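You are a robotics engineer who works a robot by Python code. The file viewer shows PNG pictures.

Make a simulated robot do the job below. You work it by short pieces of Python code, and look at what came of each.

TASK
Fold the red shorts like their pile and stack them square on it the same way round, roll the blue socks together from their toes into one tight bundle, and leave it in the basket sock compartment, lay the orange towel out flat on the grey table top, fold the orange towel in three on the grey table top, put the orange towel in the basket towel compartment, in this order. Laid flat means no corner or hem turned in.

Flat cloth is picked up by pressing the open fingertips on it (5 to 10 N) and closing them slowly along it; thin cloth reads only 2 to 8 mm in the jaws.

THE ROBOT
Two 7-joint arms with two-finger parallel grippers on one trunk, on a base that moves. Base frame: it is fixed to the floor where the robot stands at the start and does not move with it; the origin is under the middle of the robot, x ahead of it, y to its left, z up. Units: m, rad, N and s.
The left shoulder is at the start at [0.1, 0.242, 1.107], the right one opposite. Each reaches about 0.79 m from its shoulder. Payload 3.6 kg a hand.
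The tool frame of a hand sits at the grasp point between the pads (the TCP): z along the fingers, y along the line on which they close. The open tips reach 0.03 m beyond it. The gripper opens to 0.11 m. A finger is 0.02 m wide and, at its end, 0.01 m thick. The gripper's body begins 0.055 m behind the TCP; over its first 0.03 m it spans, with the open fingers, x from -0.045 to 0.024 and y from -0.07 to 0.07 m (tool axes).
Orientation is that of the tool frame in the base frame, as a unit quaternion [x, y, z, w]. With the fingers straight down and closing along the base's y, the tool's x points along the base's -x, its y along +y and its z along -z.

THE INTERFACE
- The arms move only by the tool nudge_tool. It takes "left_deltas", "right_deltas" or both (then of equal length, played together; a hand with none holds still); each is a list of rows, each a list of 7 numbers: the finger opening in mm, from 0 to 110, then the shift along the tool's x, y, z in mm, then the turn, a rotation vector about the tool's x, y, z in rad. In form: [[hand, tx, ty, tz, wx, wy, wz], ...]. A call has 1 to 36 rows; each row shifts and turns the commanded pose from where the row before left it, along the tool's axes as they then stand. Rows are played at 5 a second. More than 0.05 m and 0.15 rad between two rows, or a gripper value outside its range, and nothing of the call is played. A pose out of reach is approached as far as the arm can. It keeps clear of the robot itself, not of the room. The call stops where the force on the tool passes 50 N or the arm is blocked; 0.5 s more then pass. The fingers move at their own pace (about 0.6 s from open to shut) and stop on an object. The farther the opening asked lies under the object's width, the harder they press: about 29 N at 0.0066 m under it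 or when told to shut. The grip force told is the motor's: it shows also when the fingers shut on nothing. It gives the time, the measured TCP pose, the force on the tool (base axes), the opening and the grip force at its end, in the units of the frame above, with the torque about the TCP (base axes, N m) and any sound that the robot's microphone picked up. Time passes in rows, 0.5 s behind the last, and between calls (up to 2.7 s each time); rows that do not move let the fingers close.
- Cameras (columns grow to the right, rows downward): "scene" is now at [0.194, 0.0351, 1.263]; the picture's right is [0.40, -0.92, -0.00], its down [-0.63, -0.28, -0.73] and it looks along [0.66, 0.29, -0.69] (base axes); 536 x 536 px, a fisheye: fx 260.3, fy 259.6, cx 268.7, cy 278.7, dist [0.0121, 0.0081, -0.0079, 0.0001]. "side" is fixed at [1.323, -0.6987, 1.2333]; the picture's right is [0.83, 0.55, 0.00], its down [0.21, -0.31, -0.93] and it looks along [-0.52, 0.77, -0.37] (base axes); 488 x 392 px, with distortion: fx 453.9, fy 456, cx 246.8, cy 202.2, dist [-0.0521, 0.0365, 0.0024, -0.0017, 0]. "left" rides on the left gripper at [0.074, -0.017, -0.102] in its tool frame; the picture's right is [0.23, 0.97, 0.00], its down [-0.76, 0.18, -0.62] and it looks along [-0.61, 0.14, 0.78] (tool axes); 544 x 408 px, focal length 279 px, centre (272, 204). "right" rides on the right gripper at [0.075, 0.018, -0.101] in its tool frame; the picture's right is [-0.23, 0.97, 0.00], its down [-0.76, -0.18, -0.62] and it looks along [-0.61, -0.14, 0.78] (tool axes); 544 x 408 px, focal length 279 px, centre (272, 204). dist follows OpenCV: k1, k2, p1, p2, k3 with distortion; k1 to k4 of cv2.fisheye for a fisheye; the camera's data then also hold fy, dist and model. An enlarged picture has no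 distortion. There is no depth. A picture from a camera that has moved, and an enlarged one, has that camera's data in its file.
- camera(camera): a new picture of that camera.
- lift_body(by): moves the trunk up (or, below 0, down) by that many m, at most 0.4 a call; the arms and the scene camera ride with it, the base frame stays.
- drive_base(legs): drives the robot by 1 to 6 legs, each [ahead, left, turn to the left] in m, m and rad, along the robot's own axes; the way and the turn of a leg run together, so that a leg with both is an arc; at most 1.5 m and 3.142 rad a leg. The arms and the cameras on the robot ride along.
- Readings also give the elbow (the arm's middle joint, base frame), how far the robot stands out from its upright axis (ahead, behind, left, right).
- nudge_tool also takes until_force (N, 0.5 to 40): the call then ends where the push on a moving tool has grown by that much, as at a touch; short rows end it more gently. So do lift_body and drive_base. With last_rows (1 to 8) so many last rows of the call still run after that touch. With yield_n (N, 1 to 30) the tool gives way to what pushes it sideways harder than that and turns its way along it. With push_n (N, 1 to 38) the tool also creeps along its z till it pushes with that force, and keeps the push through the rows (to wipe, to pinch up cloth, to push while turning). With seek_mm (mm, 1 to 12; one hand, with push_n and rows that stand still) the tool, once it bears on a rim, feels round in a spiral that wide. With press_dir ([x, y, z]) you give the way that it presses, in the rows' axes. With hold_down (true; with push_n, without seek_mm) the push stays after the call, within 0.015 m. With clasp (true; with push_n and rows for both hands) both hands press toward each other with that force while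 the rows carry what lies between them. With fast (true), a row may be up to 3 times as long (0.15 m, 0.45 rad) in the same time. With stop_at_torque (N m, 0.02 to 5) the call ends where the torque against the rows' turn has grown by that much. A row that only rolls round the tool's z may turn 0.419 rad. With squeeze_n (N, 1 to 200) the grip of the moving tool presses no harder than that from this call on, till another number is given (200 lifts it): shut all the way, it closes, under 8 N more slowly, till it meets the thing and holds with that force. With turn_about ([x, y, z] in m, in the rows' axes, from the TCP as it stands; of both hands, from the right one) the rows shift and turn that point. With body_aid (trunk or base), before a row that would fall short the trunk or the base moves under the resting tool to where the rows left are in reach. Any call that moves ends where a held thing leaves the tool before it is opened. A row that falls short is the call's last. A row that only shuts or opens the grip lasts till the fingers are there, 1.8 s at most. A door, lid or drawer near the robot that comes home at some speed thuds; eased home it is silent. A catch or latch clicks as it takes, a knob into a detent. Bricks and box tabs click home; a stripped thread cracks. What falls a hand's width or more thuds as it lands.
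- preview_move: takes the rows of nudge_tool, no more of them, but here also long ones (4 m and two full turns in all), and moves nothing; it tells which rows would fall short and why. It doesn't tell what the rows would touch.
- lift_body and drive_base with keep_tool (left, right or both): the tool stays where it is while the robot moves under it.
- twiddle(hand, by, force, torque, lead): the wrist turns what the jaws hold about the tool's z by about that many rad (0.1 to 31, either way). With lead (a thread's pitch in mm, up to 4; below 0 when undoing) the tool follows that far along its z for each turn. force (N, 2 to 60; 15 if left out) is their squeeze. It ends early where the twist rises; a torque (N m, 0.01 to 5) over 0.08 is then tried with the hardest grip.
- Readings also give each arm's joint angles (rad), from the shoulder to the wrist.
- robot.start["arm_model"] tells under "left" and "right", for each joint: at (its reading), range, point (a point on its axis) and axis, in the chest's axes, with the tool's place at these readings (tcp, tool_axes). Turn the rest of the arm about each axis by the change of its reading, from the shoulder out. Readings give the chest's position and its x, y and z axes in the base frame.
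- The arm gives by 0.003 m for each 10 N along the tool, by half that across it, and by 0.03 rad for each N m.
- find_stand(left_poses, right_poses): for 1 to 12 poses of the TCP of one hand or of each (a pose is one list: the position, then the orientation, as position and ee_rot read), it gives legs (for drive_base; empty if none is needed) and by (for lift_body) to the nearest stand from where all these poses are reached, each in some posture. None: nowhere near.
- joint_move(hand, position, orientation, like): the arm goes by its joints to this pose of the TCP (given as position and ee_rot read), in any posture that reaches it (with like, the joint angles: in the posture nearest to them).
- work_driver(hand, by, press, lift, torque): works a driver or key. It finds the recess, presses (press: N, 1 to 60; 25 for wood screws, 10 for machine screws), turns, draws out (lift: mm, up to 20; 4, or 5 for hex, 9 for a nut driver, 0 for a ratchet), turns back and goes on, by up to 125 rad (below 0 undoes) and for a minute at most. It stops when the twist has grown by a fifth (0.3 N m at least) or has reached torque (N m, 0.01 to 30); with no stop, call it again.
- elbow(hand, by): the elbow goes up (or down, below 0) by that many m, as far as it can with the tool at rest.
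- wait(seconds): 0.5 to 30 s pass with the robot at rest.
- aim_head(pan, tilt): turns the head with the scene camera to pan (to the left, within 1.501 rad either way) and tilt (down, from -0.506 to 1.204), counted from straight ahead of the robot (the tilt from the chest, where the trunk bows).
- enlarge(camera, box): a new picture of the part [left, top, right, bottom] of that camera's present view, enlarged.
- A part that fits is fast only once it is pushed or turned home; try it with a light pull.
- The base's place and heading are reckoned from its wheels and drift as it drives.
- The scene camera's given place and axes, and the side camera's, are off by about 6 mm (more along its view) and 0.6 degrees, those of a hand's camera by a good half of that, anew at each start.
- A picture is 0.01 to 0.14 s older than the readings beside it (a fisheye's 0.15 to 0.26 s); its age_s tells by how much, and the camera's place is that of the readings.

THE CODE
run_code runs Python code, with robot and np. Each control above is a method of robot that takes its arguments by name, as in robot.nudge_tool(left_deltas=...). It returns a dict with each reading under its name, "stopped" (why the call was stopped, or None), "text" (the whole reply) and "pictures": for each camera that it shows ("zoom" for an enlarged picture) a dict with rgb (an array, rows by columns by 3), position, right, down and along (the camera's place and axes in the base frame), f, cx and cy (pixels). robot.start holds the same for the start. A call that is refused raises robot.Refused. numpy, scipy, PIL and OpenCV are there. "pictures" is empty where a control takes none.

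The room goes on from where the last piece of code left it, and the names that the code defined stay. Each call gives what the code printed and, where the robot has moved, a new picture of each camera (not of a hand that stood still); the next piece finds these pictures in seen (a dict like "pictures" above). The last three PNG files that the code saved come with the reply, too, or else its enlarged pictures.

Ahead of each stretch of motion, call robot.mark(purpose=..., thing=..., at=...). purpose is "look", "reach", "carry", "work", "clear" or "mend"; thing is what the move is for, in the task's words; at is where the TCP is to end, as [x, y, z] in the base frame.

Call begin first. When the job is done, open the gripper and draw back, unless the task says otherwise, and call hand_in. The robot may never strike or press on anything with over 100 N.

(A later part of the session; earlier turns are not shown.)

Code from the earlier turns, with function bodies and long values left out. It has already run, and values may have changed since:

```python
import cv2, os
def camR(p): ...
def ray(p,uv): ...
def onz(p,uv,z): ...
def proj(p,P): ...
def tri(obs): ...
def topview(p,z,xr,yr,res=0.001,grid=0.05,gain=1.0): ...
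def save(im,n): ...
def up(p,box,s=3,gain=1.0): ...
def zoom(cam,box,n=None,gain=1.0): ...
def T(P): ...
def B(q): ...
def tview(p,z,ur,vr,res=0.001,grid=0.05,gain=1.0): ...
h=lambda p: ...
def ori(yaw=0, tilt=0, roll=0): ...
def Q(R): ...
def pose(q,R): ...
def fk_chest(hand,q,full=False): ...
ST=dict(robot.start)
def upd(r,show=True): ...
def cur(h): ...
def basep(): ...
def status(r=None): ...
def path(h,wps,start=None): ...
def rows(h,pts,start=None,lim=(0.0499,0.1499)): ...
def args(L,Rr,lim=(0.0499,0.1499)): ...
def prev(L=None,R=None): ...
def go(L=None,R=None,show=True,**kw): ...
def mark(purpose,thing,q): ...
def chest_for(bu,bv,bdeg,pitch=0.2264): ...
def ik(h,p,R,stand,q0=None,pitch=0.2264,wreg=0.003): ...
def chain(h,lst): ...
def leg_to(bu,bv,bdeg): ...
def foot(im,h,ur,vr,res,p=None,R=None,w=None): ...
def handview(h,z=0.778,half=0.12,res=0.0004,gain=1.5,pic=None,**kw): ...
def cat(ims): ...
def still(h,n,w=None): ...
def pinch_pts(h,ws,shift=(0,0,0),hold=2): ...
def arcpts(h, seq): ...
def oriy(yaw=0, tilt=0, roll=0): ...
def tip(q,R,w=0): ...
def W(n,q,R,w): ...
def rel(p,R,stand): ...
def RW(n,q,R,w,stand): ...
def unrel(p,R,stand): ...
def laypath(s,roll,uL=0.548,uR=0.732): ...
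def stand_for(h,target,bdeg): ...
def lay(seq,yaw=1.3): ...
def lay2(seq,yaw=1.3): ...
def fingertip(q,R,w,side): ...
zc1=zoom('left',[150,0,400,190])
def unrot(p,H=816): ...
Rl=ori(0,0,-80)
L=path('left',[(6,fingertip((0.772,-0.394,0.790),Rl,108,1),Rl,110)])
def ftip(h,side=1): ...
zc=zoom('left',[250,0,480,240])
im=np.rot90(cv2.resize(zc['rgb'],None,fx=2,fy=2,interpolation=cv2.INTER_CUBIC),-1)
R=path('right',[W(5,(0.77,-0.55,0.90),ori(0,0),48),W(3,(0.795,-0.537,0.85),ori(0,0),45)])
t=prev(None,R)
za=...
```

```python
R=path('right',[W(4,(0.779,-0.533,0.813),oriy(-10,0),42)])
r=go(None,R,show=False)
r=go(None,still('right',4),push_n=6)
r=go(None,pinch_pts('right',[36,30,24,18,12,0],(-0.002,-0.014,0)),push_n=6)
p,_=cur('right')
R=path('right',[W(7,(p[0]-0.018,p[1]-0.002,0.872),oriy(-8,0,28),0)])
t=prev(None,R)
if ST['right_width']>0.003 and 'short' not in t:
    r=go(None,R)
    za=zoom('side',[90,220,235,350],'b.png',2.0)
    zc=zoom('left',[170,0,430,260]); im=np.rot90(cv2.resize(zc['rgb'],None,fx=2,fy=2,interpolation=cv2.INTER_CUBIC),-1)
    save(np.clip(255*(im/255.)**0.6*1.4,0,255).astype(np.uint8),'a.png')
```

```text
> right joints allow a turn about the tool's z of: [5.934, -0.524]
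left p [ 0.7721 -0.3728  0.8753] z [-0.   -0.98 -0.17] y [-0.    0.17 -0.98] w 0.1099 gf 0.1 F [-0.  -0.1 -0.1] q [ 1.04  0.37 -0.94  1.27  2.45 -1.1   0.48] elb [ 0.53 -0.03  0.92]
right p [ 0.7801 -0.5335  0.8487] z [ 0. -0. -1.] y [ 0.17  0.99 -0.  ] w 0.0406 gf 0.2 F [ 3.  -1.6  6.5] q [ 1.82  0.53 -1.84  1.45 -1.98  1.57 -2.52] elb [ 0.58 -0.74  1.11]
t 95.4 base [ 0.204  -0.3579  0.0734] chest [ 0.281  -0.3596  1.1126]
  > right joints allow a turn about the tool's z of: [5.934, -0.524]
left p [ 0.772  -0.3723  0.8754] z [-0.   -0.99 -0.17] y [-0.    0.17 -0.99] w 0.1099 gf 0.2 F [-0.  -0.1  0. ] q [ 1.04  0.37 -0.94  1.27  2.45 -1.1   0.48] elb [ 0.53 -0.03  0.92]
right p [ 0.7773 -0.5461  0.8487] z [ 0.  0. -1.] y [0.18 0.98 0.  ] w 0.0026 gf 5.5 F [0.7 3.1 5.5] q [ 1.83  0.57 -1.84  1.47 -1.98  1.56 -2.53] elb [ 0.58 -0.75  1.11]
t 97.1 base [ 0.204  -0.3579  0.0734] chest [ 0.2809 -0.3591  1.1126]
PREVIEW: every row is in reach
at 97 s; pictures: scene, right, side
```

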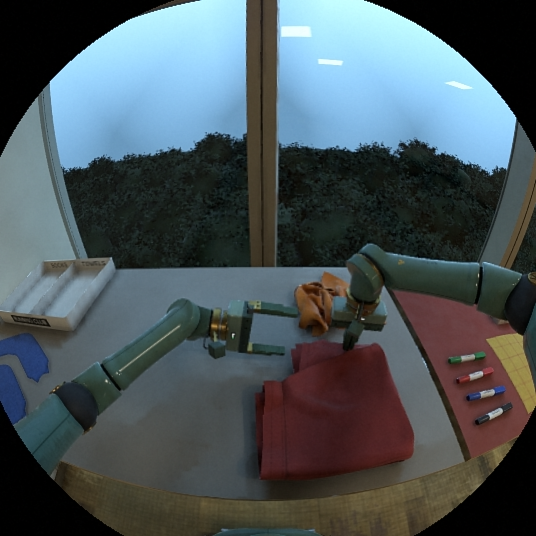

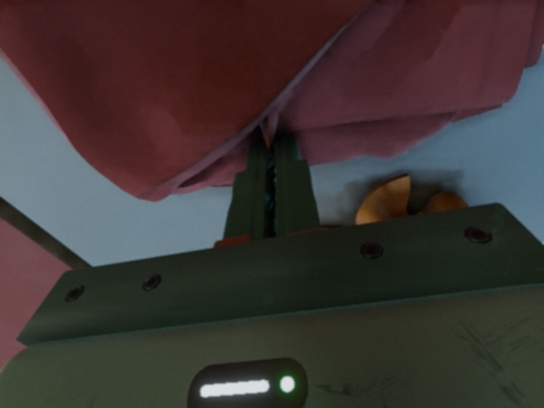

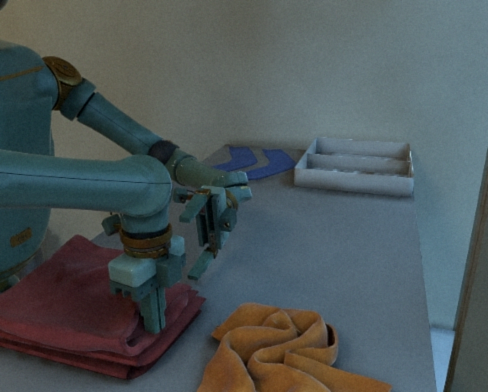

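```python
za=zoom('side',[110,275,215,360],'b.png',2.0)
zc=zoom('left',[230,0,430,230]); im=np.rot90(cv2.resize(zc['rgb'],None,fx=2,fy=2,interpolation=cv2.INTER_CUBIC),-1)
save(np.clip(255*(im/255.)**0.6*1.4,0,255).astype(np.uint8),'a.png')
zoom('right',[170,60,420,240],'c.png',2.2)
```

```text
at 97 s; pictures: b.png, a.png, c.png
```

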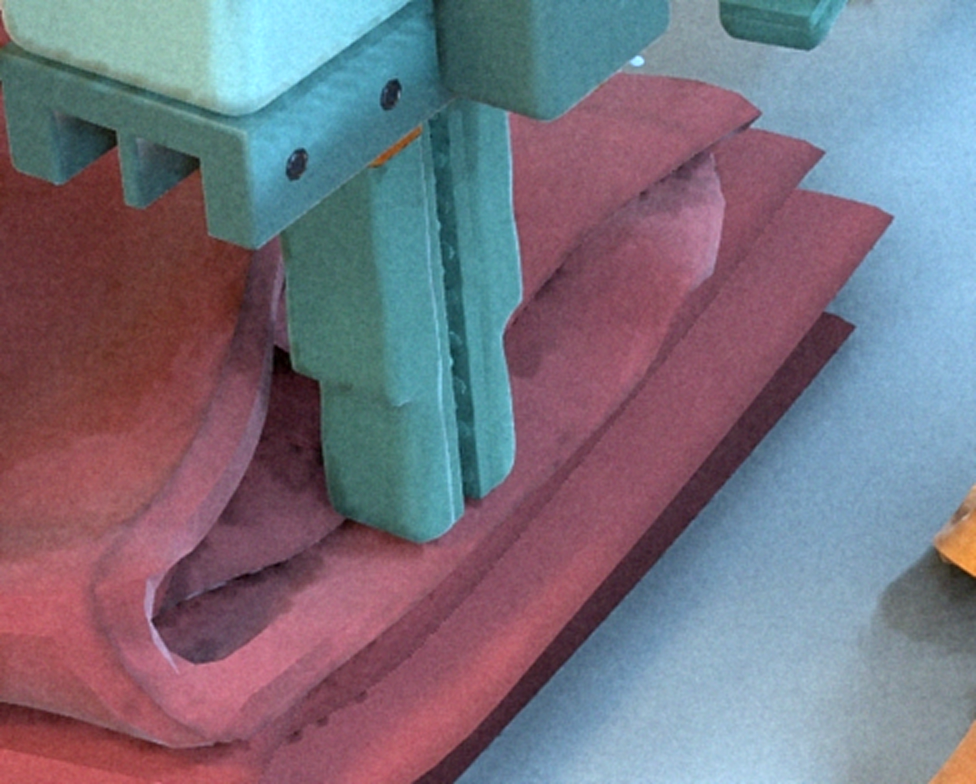

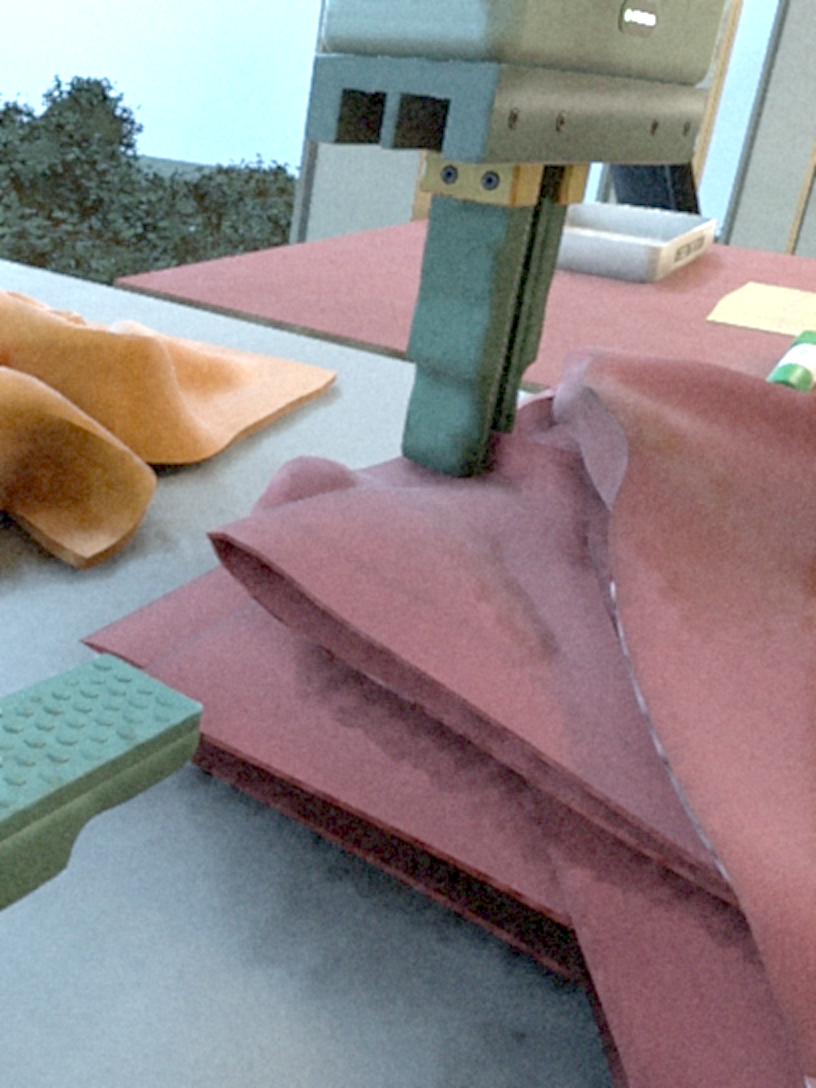

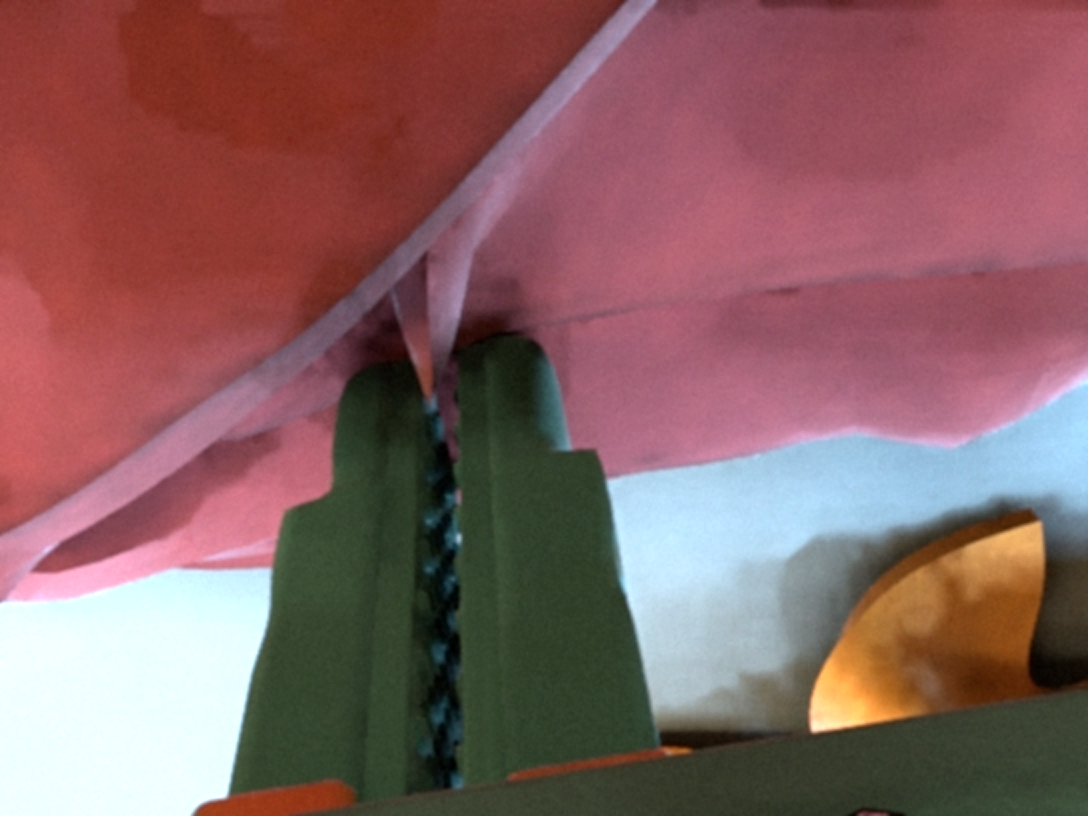

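```python
p,_=cur('right')
R=path('right',[W(6,(p[0]-0.008,p[1]+0.004,0.862),oriy(-8,0,25),0)])
r=go(None,R)
za=zoom('side',[110,240,225,350],'b.png',2.0)
zc=zoom('left',[200,0,430,230]); im=np.rot90(cv2.resize(zc['rgb'],None,fx=2,fy=2,interpolation=cv2.INTER_CUBIC),-1)
save(np.clip(255*(im/255.)**0.6*1.4,0,255).astype(np.uint8),'a.png')
```

```text
> right joints allow a turn about the tool's z of: [5.76, -0.175]
left p [ 0.7723 -0.3729  0.8753] z [-0.   -0.98 -0.17] y [-0.    0.17 -0.98] w 0.1099 gf 0.1 F [-0.1 -0.3 -0.2] q [ 1.04  0.37 -0.94  1.27  2.45 -1.1   0.48] elb [ 0.53 -0.03  0.92]
right p [ 0.768  -0.5555  0.891 ] z [ 0.06  0.41 -0.91] y [0.12 0.9  0.42] w 0.0024 gf 5.4 F [ 0.1  0.2 -0.2] q [ 1.72  0.84 -1.61  1.6  -1.72  1.36 -2.69] elb [ 0.53 -0.81  1.09]
t 99.0 base [ 0.204  -0.3579  0.0734] chest [ 0.2812 -0.3597  1.1127]
at 99 s; pictures: scene, right, side, b.png, a.png
```

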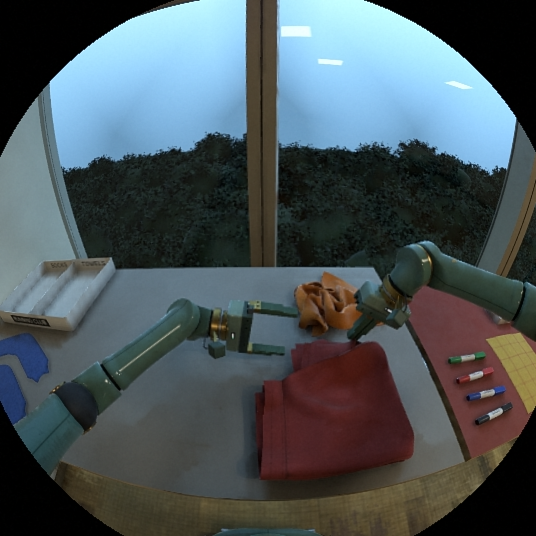

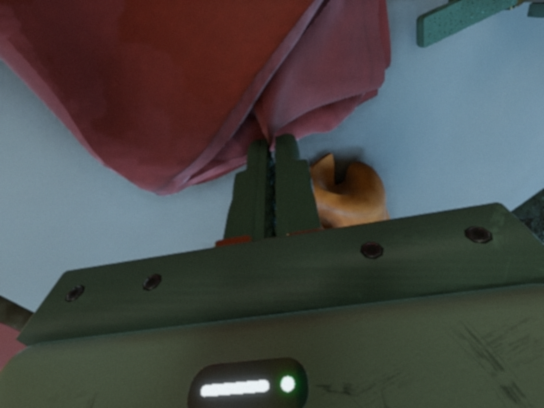

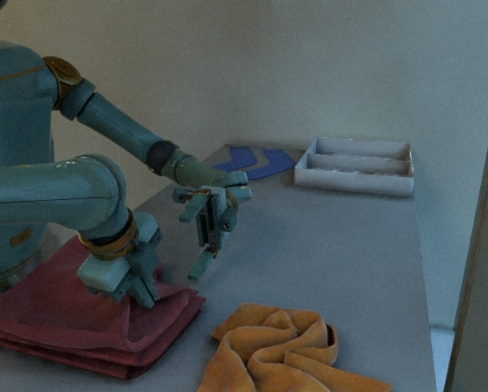

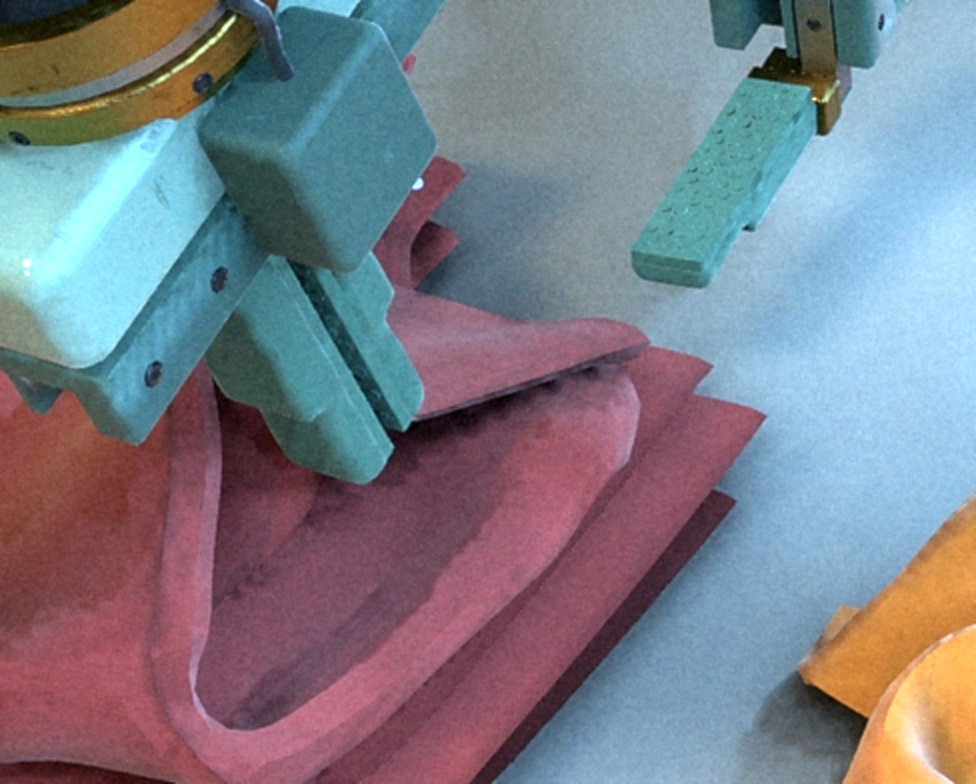

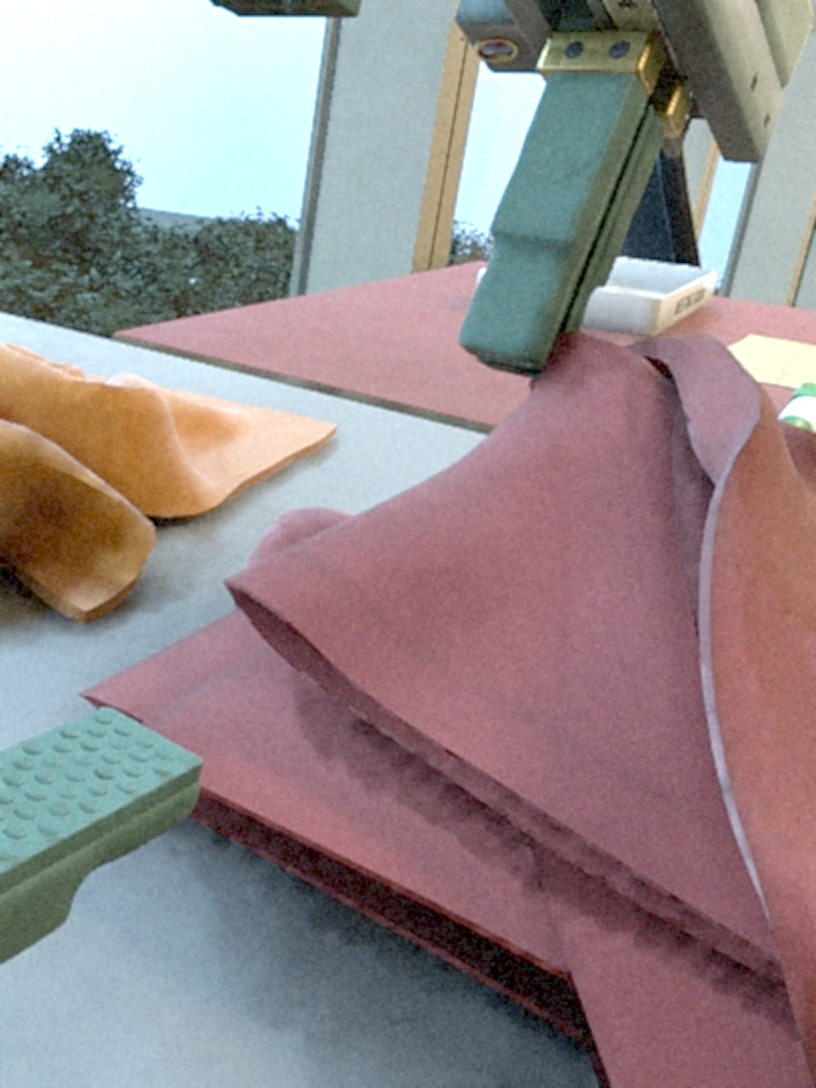

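```python
R=path('right',[W(3,(0.763,-0.538,0.842),oriy(-8,0,8),0),W(2,(0.763,-0.536,0.842),oriy(-8,0,4),36),W(2,(0.775,-0.532,0.858),oriy(-8,0,0),44),W(3,(0.795,-0.525,0.838),oriy(-8,0,0),44)])
r=go(None,R)
za=zoom('side',[110,255,225,355],'b.png',2.0)
save(cat([handview('right',0.812,half=0.1,res=0.0003,gain=1.8)]),'a.png')
```

```text
> right joints allow a turn about the tool's z of: [5.934, -0.349]
left p [ 0.7723 -0.3728  0.8753] z [-0.   -0.98 -0.17] y [-0.    0.17 -0.98] w 0.1099 gf 0.1 F [-0.1 -0.1 -0.2] q [ 1.04  0.37 -0.94  1.27  2.45 -1.1   0.48] elb [ 0.53 -0.03  0.92]
right p [ 0.7948 -0.5257  0.8671] z [-0.01  0.   -1.  ] y [0.14 0.99 0.  ] w 0.0442 gf 0.1 F [0.2 0.  0. ] q [ 1.85  0.48 -1.84  1.36 -1.95  1.62 -2.63] elb [ 0.59 -0.72  1.12]
t 101.4 base [ 0.204  -0.3579  0.0734] chest [ 0.2813 -0.3596  1.1127]
at 101 s; pictures: scene, right, side, b.png, a.png
```

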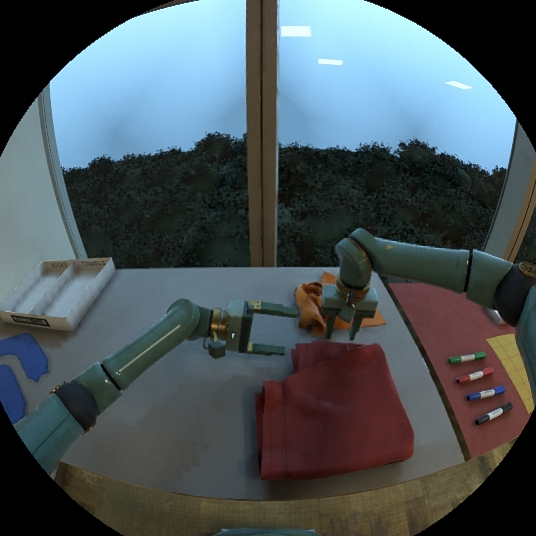

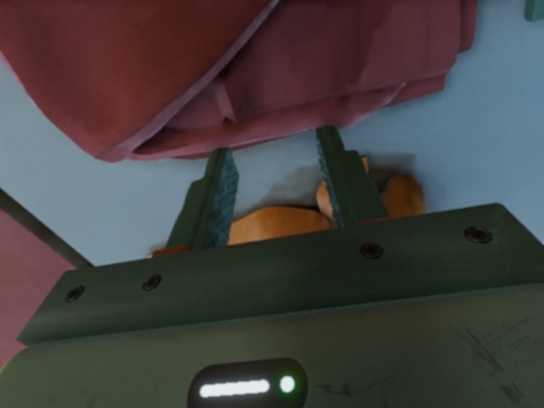

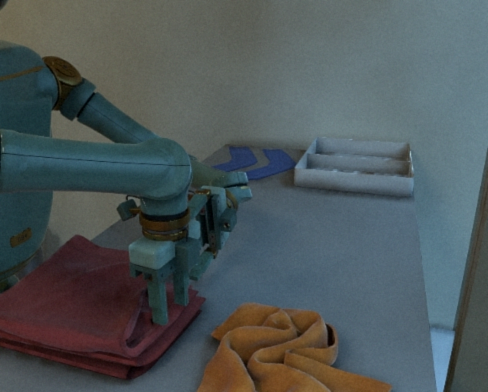

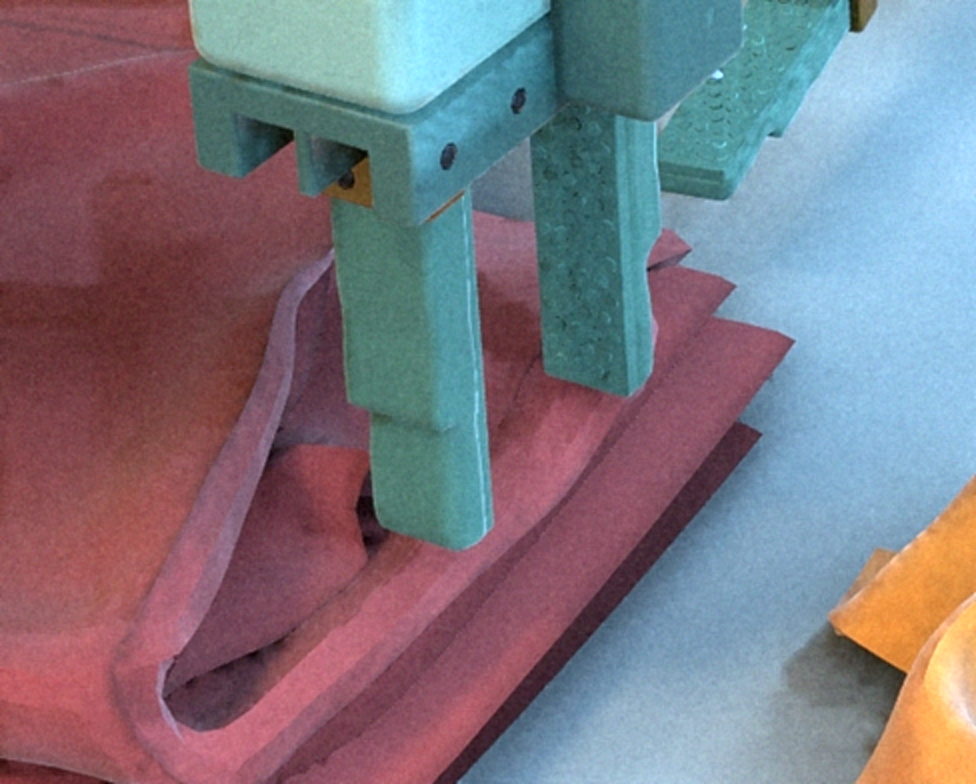

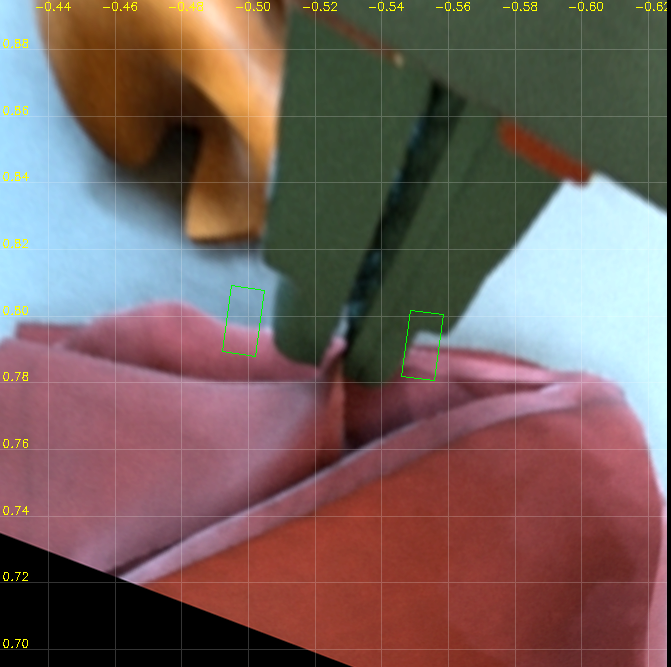

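```python
def snap(c): return robot.camera(camera=c)['pictures'][c]
def hv(h,z=0.785,half=0.1,res=0.0003,gain=1.6,**kw): return handview(h,z,half,res,gain,pic=snap(h),**kw)
save(cat([hv('right',0.812,gain=2.0)]),'a.png')
```

```text
at 101 s; pictures: a.png
```

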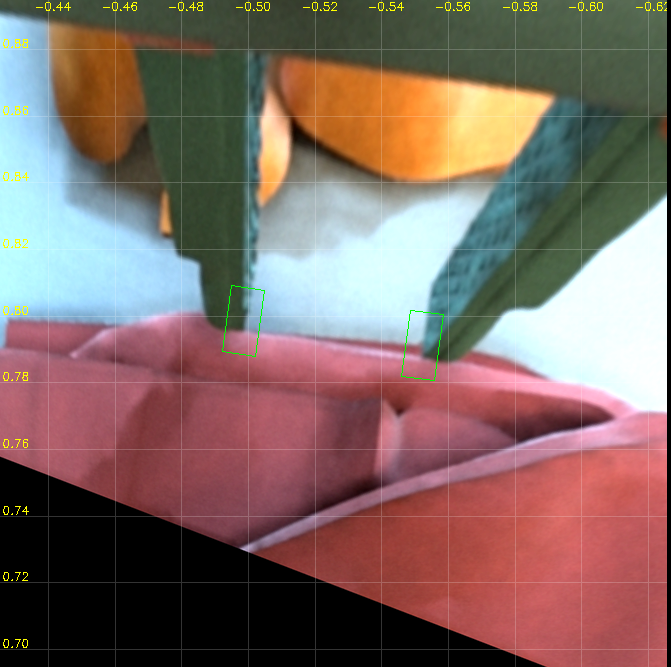

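```python
R=path('right',[W(3,(0.7865,-0.528,0.817),oriy(-8,0),44)])
r=go(None,R,show=False)
r=go(None,still('right',5),push_n=7)
r=go(None,pinch_pts('right',[38,32,26,20,14,0],(-0.002,-0.012,0)),push_n=7)
za=zoom('side',[110,265,220,360],'b.png',2.0)
```

```text
> right joints allow a turn about the tool's z of: [5.934, -0.349]
left p [ 0.7719 -0.3727  0.8754] z [-0.   -0.99 -0.17] y [-0.    0.17 -0.99] w 0.1099 gf 0.1 F [-0.3 -0.  -0.2] q [ 1.04  0.37 -0.94  1.27  2.45 -1.1   0.48] elb [ 0.53 -0.03  0.92]
right p [ 0.7867 -0.5272  0.8475] z [ 0.  0. -1.] y [0.14 0.99 0.  ] w 0.0442 gf 0.1 F [ 1.2 -0.3  8.6] q [ 1.82  0.5  -1.84  1.41 -1.97  1.57 -2.57] elb [ 0.59 -0.73  1.11]
t 103.4 base [ 0.204  -0.3579  0.0734] chest [ 0.2808 -0.3593  1.1128]
  > right joints allow a turn about the tool's z of: [5.934, -0.349]
left p [ 0.7721 -0.3721  0.8753] z [-0.   -0.99 -0.17] y [-0.    0.17 -0.99] w 0.1099 gf 0.2 F [-0.2 -0.2 -0.1] q [ 1.04  0.37 -0.94  1.27  2.45 -1.1   0.48] elb [ 0.53 -0.03  0.92]
right p [ 0.7844 -0.5379  0.8477] z [ 0.01  0.   -1.  ] y [0.14 0.99 0.  ] w 0.0079 gf 16.5 F [0.8 4.  6.6] q [ 1.82  0.54 -1.84  1.43 -1.98  1.56 -2.58] elb [ 0.58 -0.74  1.11]
t 105.2 base [ 0.204  -0.3579  0.0734] chest [ 0.2808 -0.3589  1.1126]
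at 105 s; pictures: scene, right, side, b.png
```

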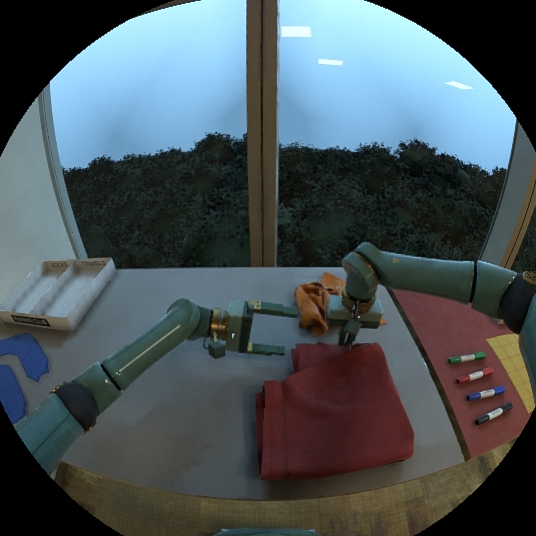

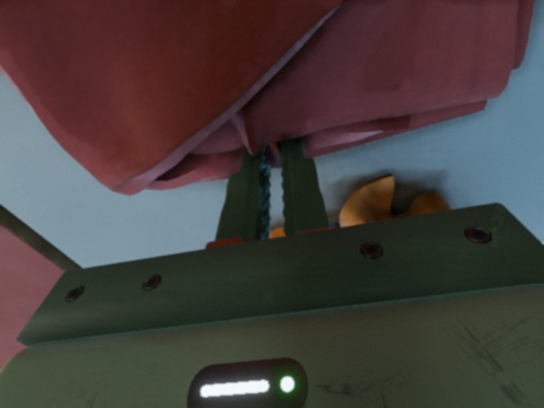

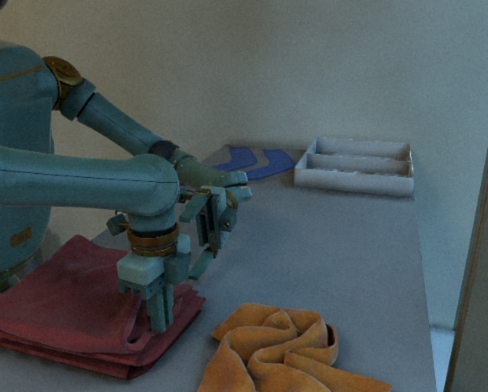

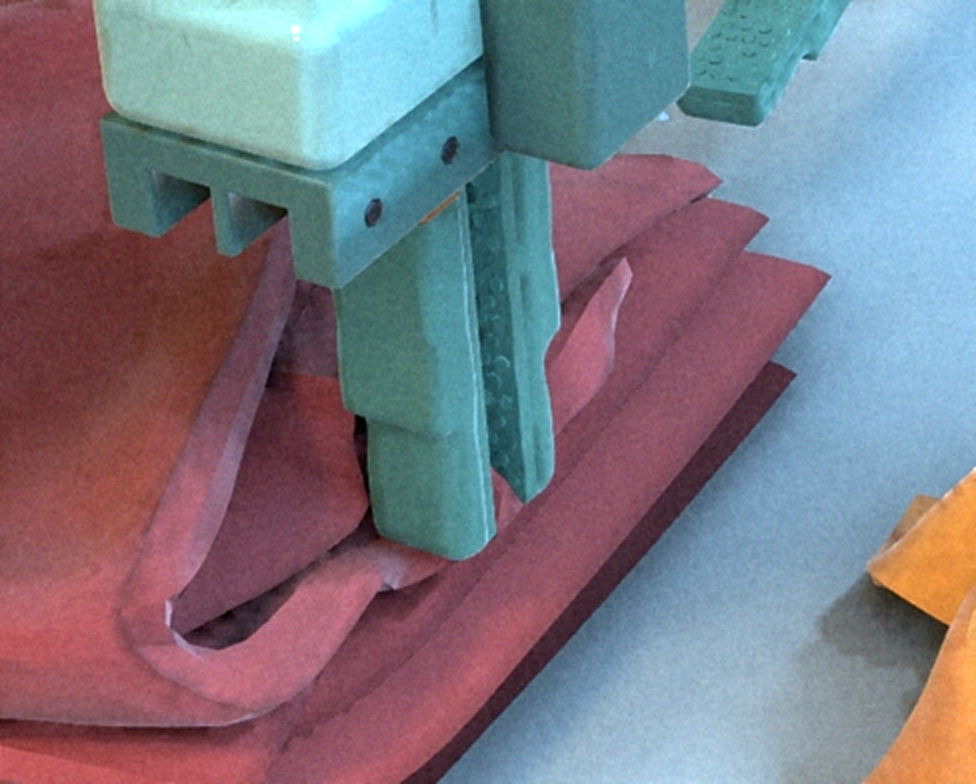

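```python
p,_=cur('right')
R=path('right',[W(8,(p[0]-0.018,p[1]+0.003,0.888),oriy(-8,0,35),0)])
t=prev(None,R)
if 'short' not in t:
    r=go(None,R)
    za=zoom('side',[110,230,230,350],'b.png',2.0)
    zc=zoom('left',[170,0,430,230]); im=np.rot90(cv2.resize(zc['rgb'],None,fx=2,fy=2,interpolation=cv2.INTER_CUBIC),-1)
    save(np.clip(255*(im/255.)**0.6*1.4,0,255).astype(np.uint8),'a.png')
```

```text
PREVIEW: every row is in reach
  > right joints allow a turn about the tool's z of: [5.76, -0.175]
left p [ 0.7723 -0.3728  0.8751] z [-0.   -0.99 -0.17] y [-0.    0.17 -0.99] w 0.1099 gf 0.0 F [-0.2 -0.2 -0.2] q [ 1.04  0.37 -0.94  1.27  2.45 -1.1   0.48] elb [ 0.53 -0.03  0.92]
right p [ 0.7642 -0.5535  0.9151] z [ 0.08  0.57 -0.82] y [0.12 0.81 0.57] w 0.0024 gf 28.8 F [-0.3  0.2 -1.2] q [ 1.66  0.91 -1.5   1.63 -1.58  1.3  -2.75] elb [ 0.51 -0.83  1.08]
t 107.2 base [ 0.204  -0.3579  0.0734] chest [ 0.2814 -0.3597  1.1125]
at 108 s; pictures: scene, right, side, b.png, a.png
```

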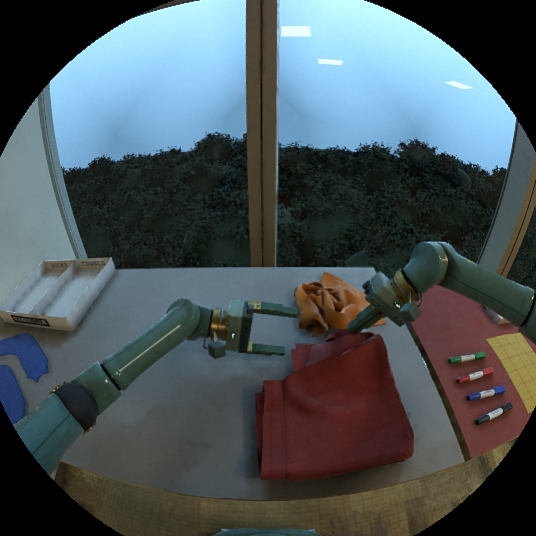

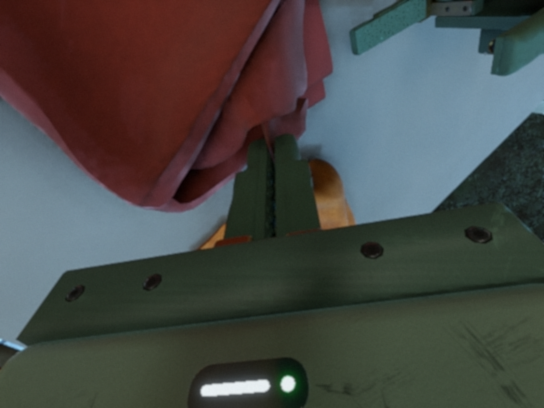

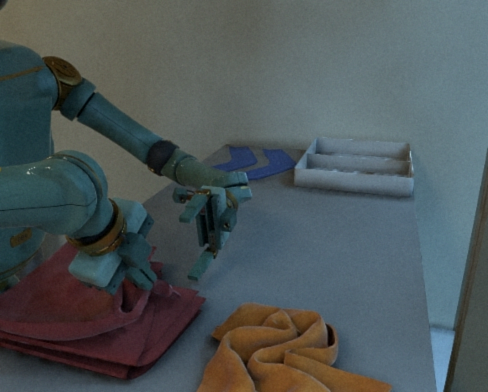

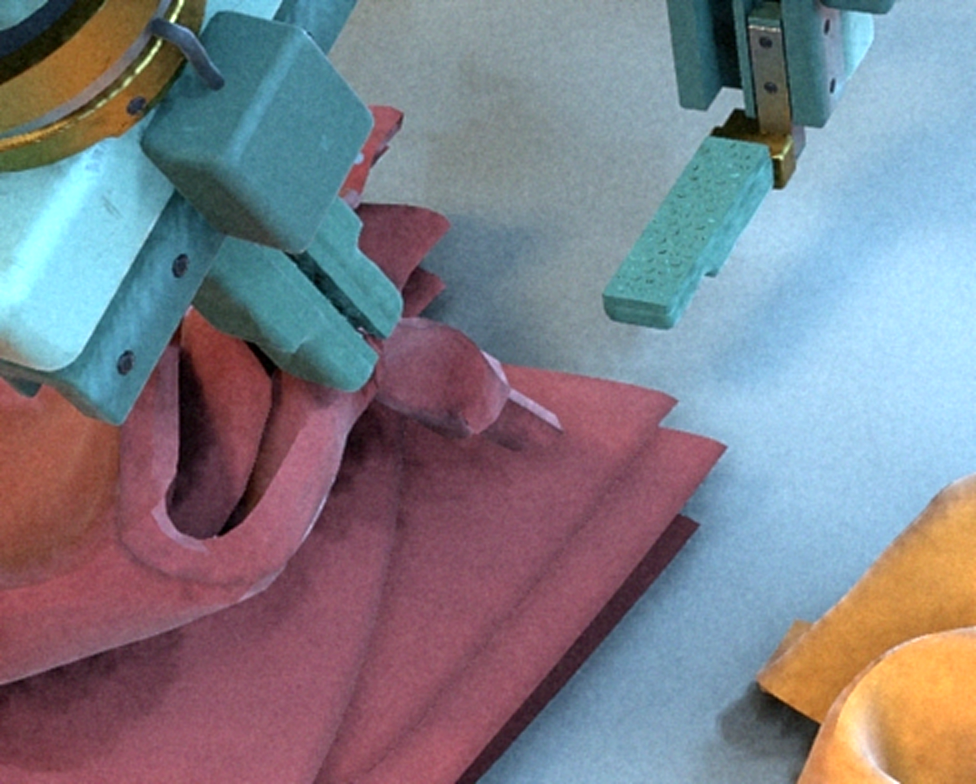

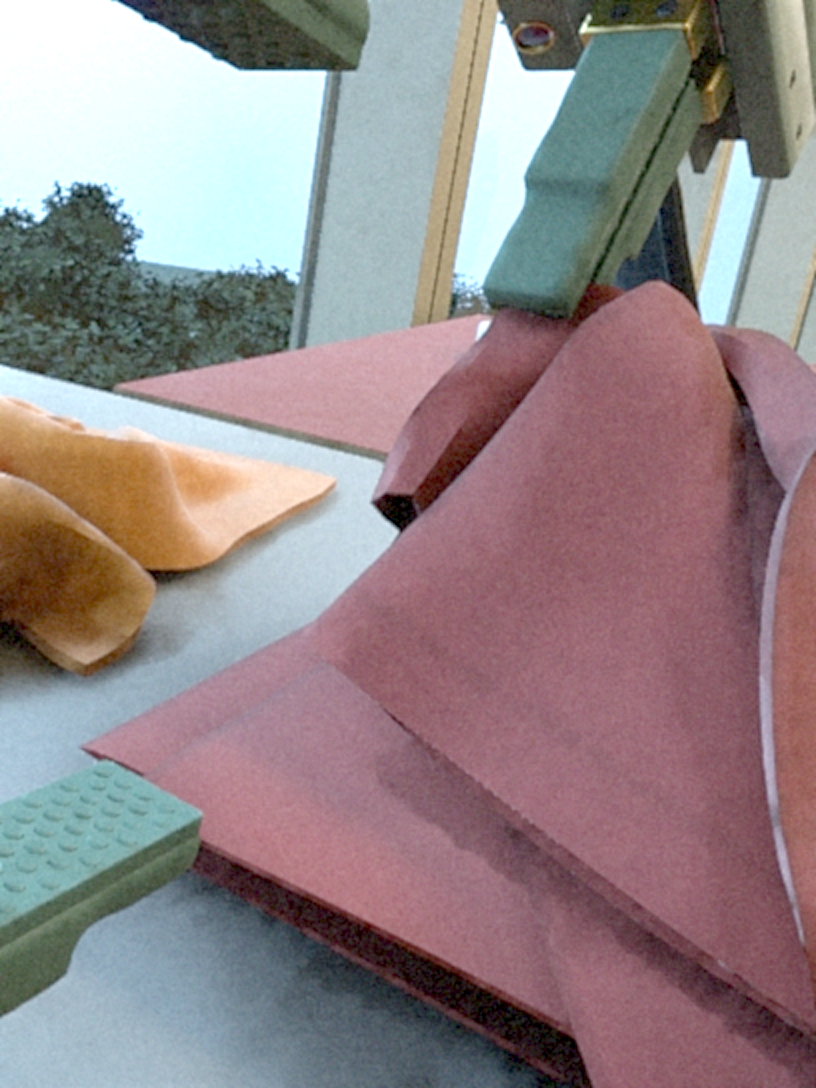

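```python
za=zoom('side',[140,265,200,315],'b.png',2.2)
zc=zoom('left',[250,50,350,160]); im=np.rot90(cv2.resize(zc['rgb'],None,fx=2,fy=2,interpolation=cv2.INTER_CUBIC),-1)
save(np.clip(255*(im/255.)**0.6*1.5,0,255).astype(np.uint8),'a.png')
zb=zoom('scene',[280,305,400,400],'c.png',1.8)
```

```text
at 108 s; pictures: b.png, a.png, c.png
```

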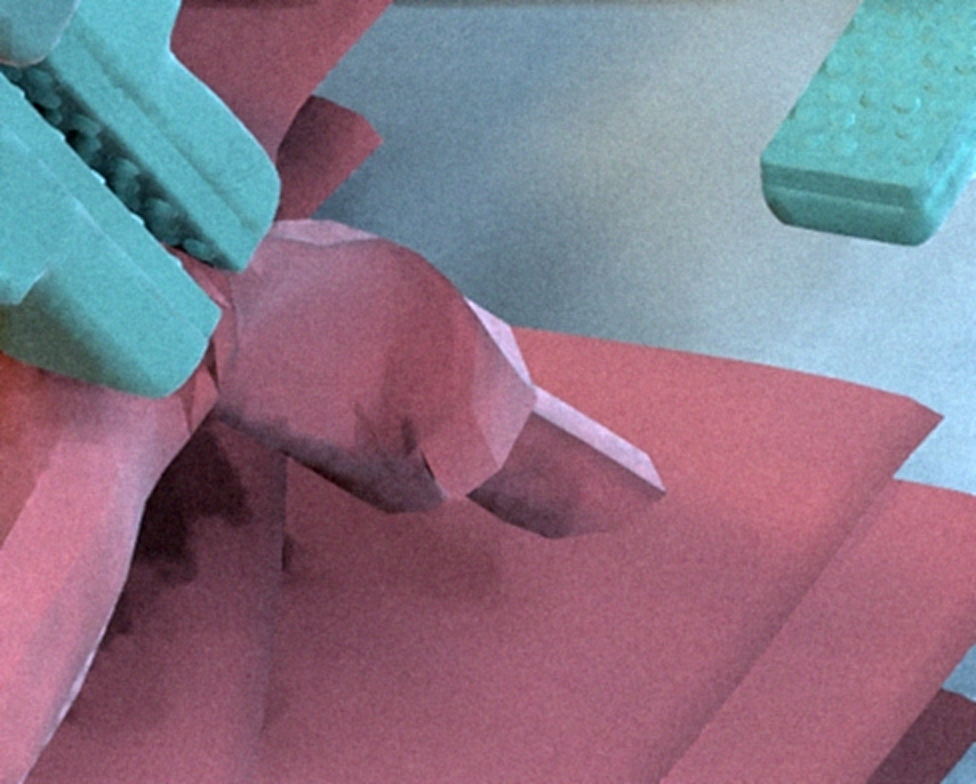

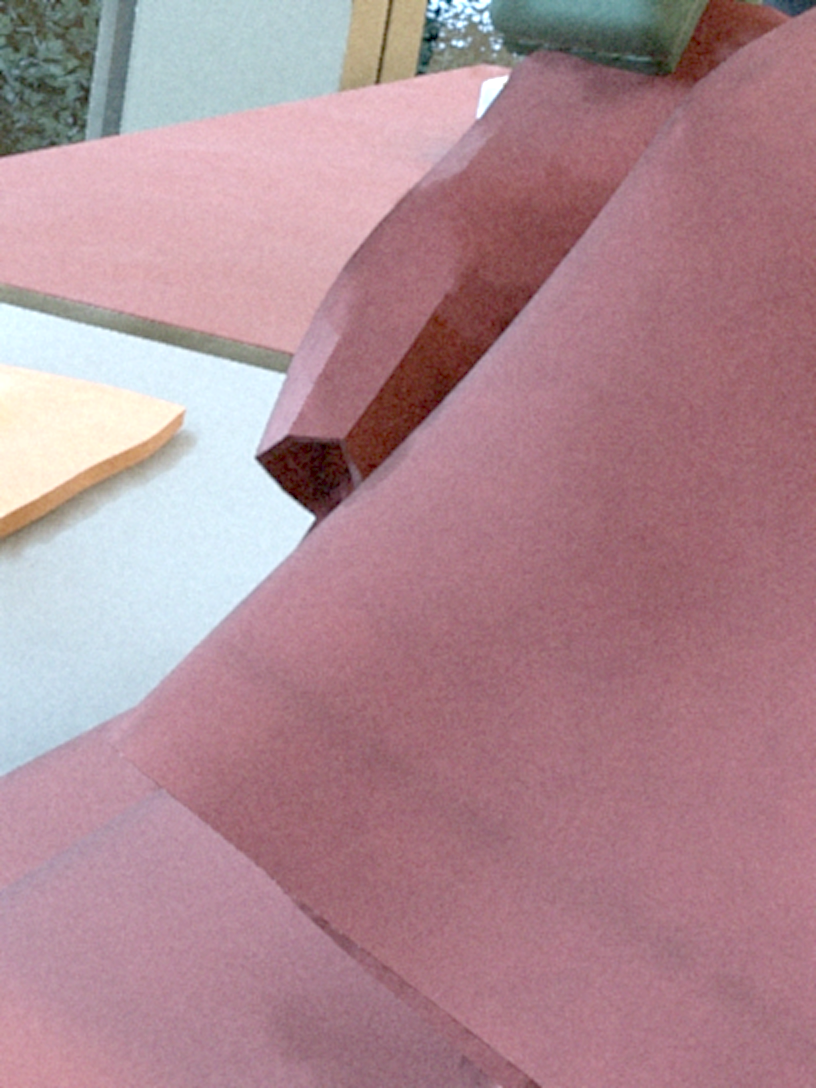

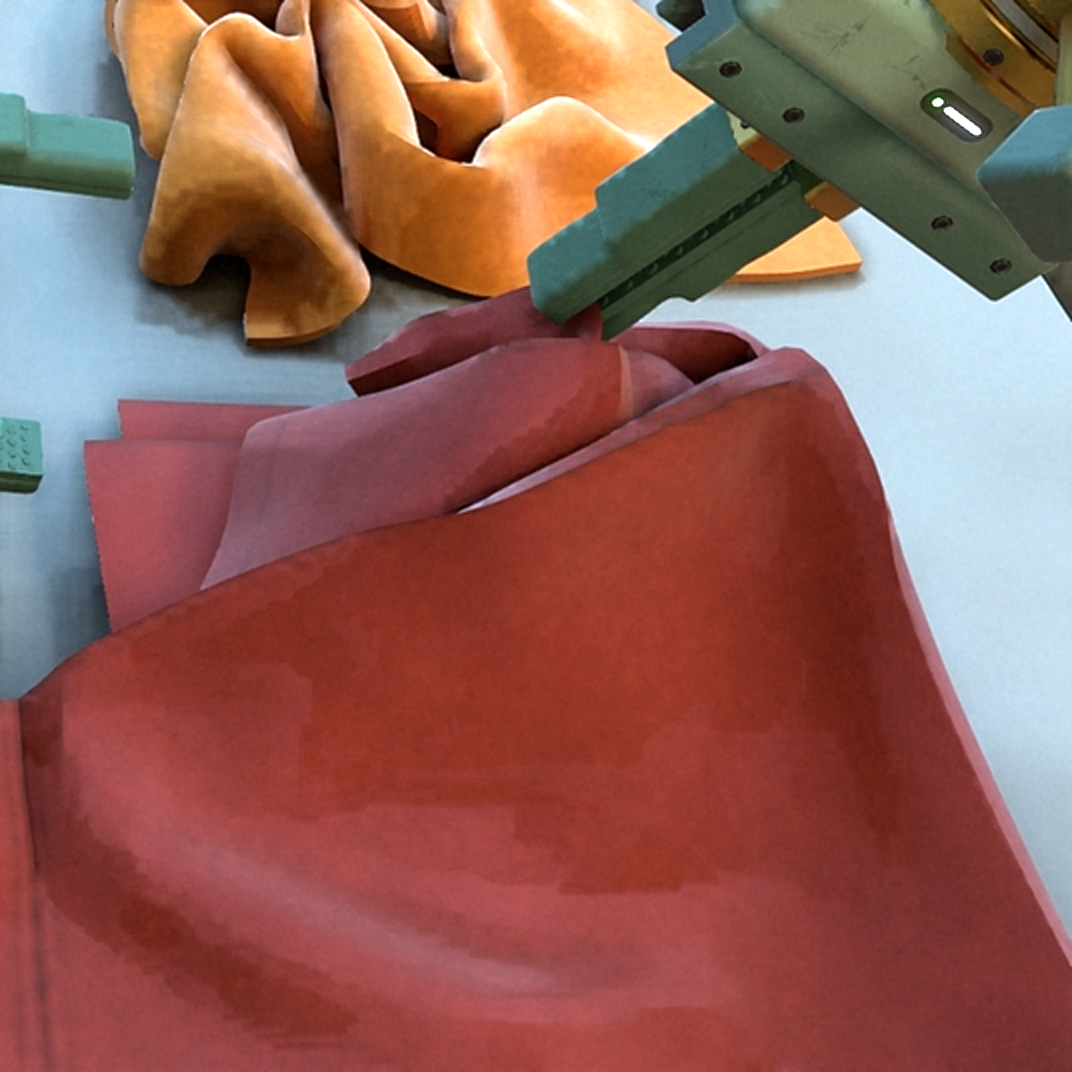

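```python
R=path('right',[W(4,(0.778,-0.542,0.85),oriy(-8,0,42),0),W(4,(0.787,-0.538,0.823),oriy(-8,0,38),0),W(5,(0.787,-0.540,0.821),oriy(-8,0,0),0)])
t=prev(None,R)
if 'short' not in t:
    r=go(None,R,show=False)
    r=go(None,still('right',3),push_n=3,show=False)
    p,R_=cur('right')
    r=go(None,[(p+np.array([0.002,0.014,0])*w/46,R_,w) for w in(14,20,26,32,39,46)],push_n=3)
    za=zoom('side',[110,255,225,355],'b.png',2.0)
    zc=zoom('left',[220,0,430,230]); im=np.rot90(cv2.resize(zc['rgb'],None,fx=2,fy=2,interpolation=cv2.INTER_CUBIC),-1)
    save(np.clip(255*(im/255.)**0.6*1.4,0,255).astype(np.uint8),'a.png')
```

```text
PREVIEW: every row is in reach
  > right joints allow a turn about the tool's z of: [5.934, -0.349]
left p [ 0.7722 -0.3728  0.8752] z [-0.   -0.99 -0.17] y [-0.    0.17 -0.99] w 0.1099 gf 0.1 F [-0.1 -0.1 -0.3] q [ 1.04  0.37 -0.94  1.27  2.45 -1.1   0.48] elb [ 0.53 -0.03  0.92]
right p [ 0.7892 -0.5261  0.851 ] z [-0. -0. -1.] y [ 0.14  0.99 -0.  ] w 0.0463 gf 0.3 F [ 0.5 -0.6  0.4] q [ 1.83  0.49 -1.84  1.39 -1.96  1.58 -2.59] elb [ 0.59 -0.72  1.11]
t 113.0 base [ 0.204  -0.3579  0.0734] chest [ 0.2814 -0.3596  1.1126]
at 113 s; pictures: scene, right, side, b.png, a.png
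```

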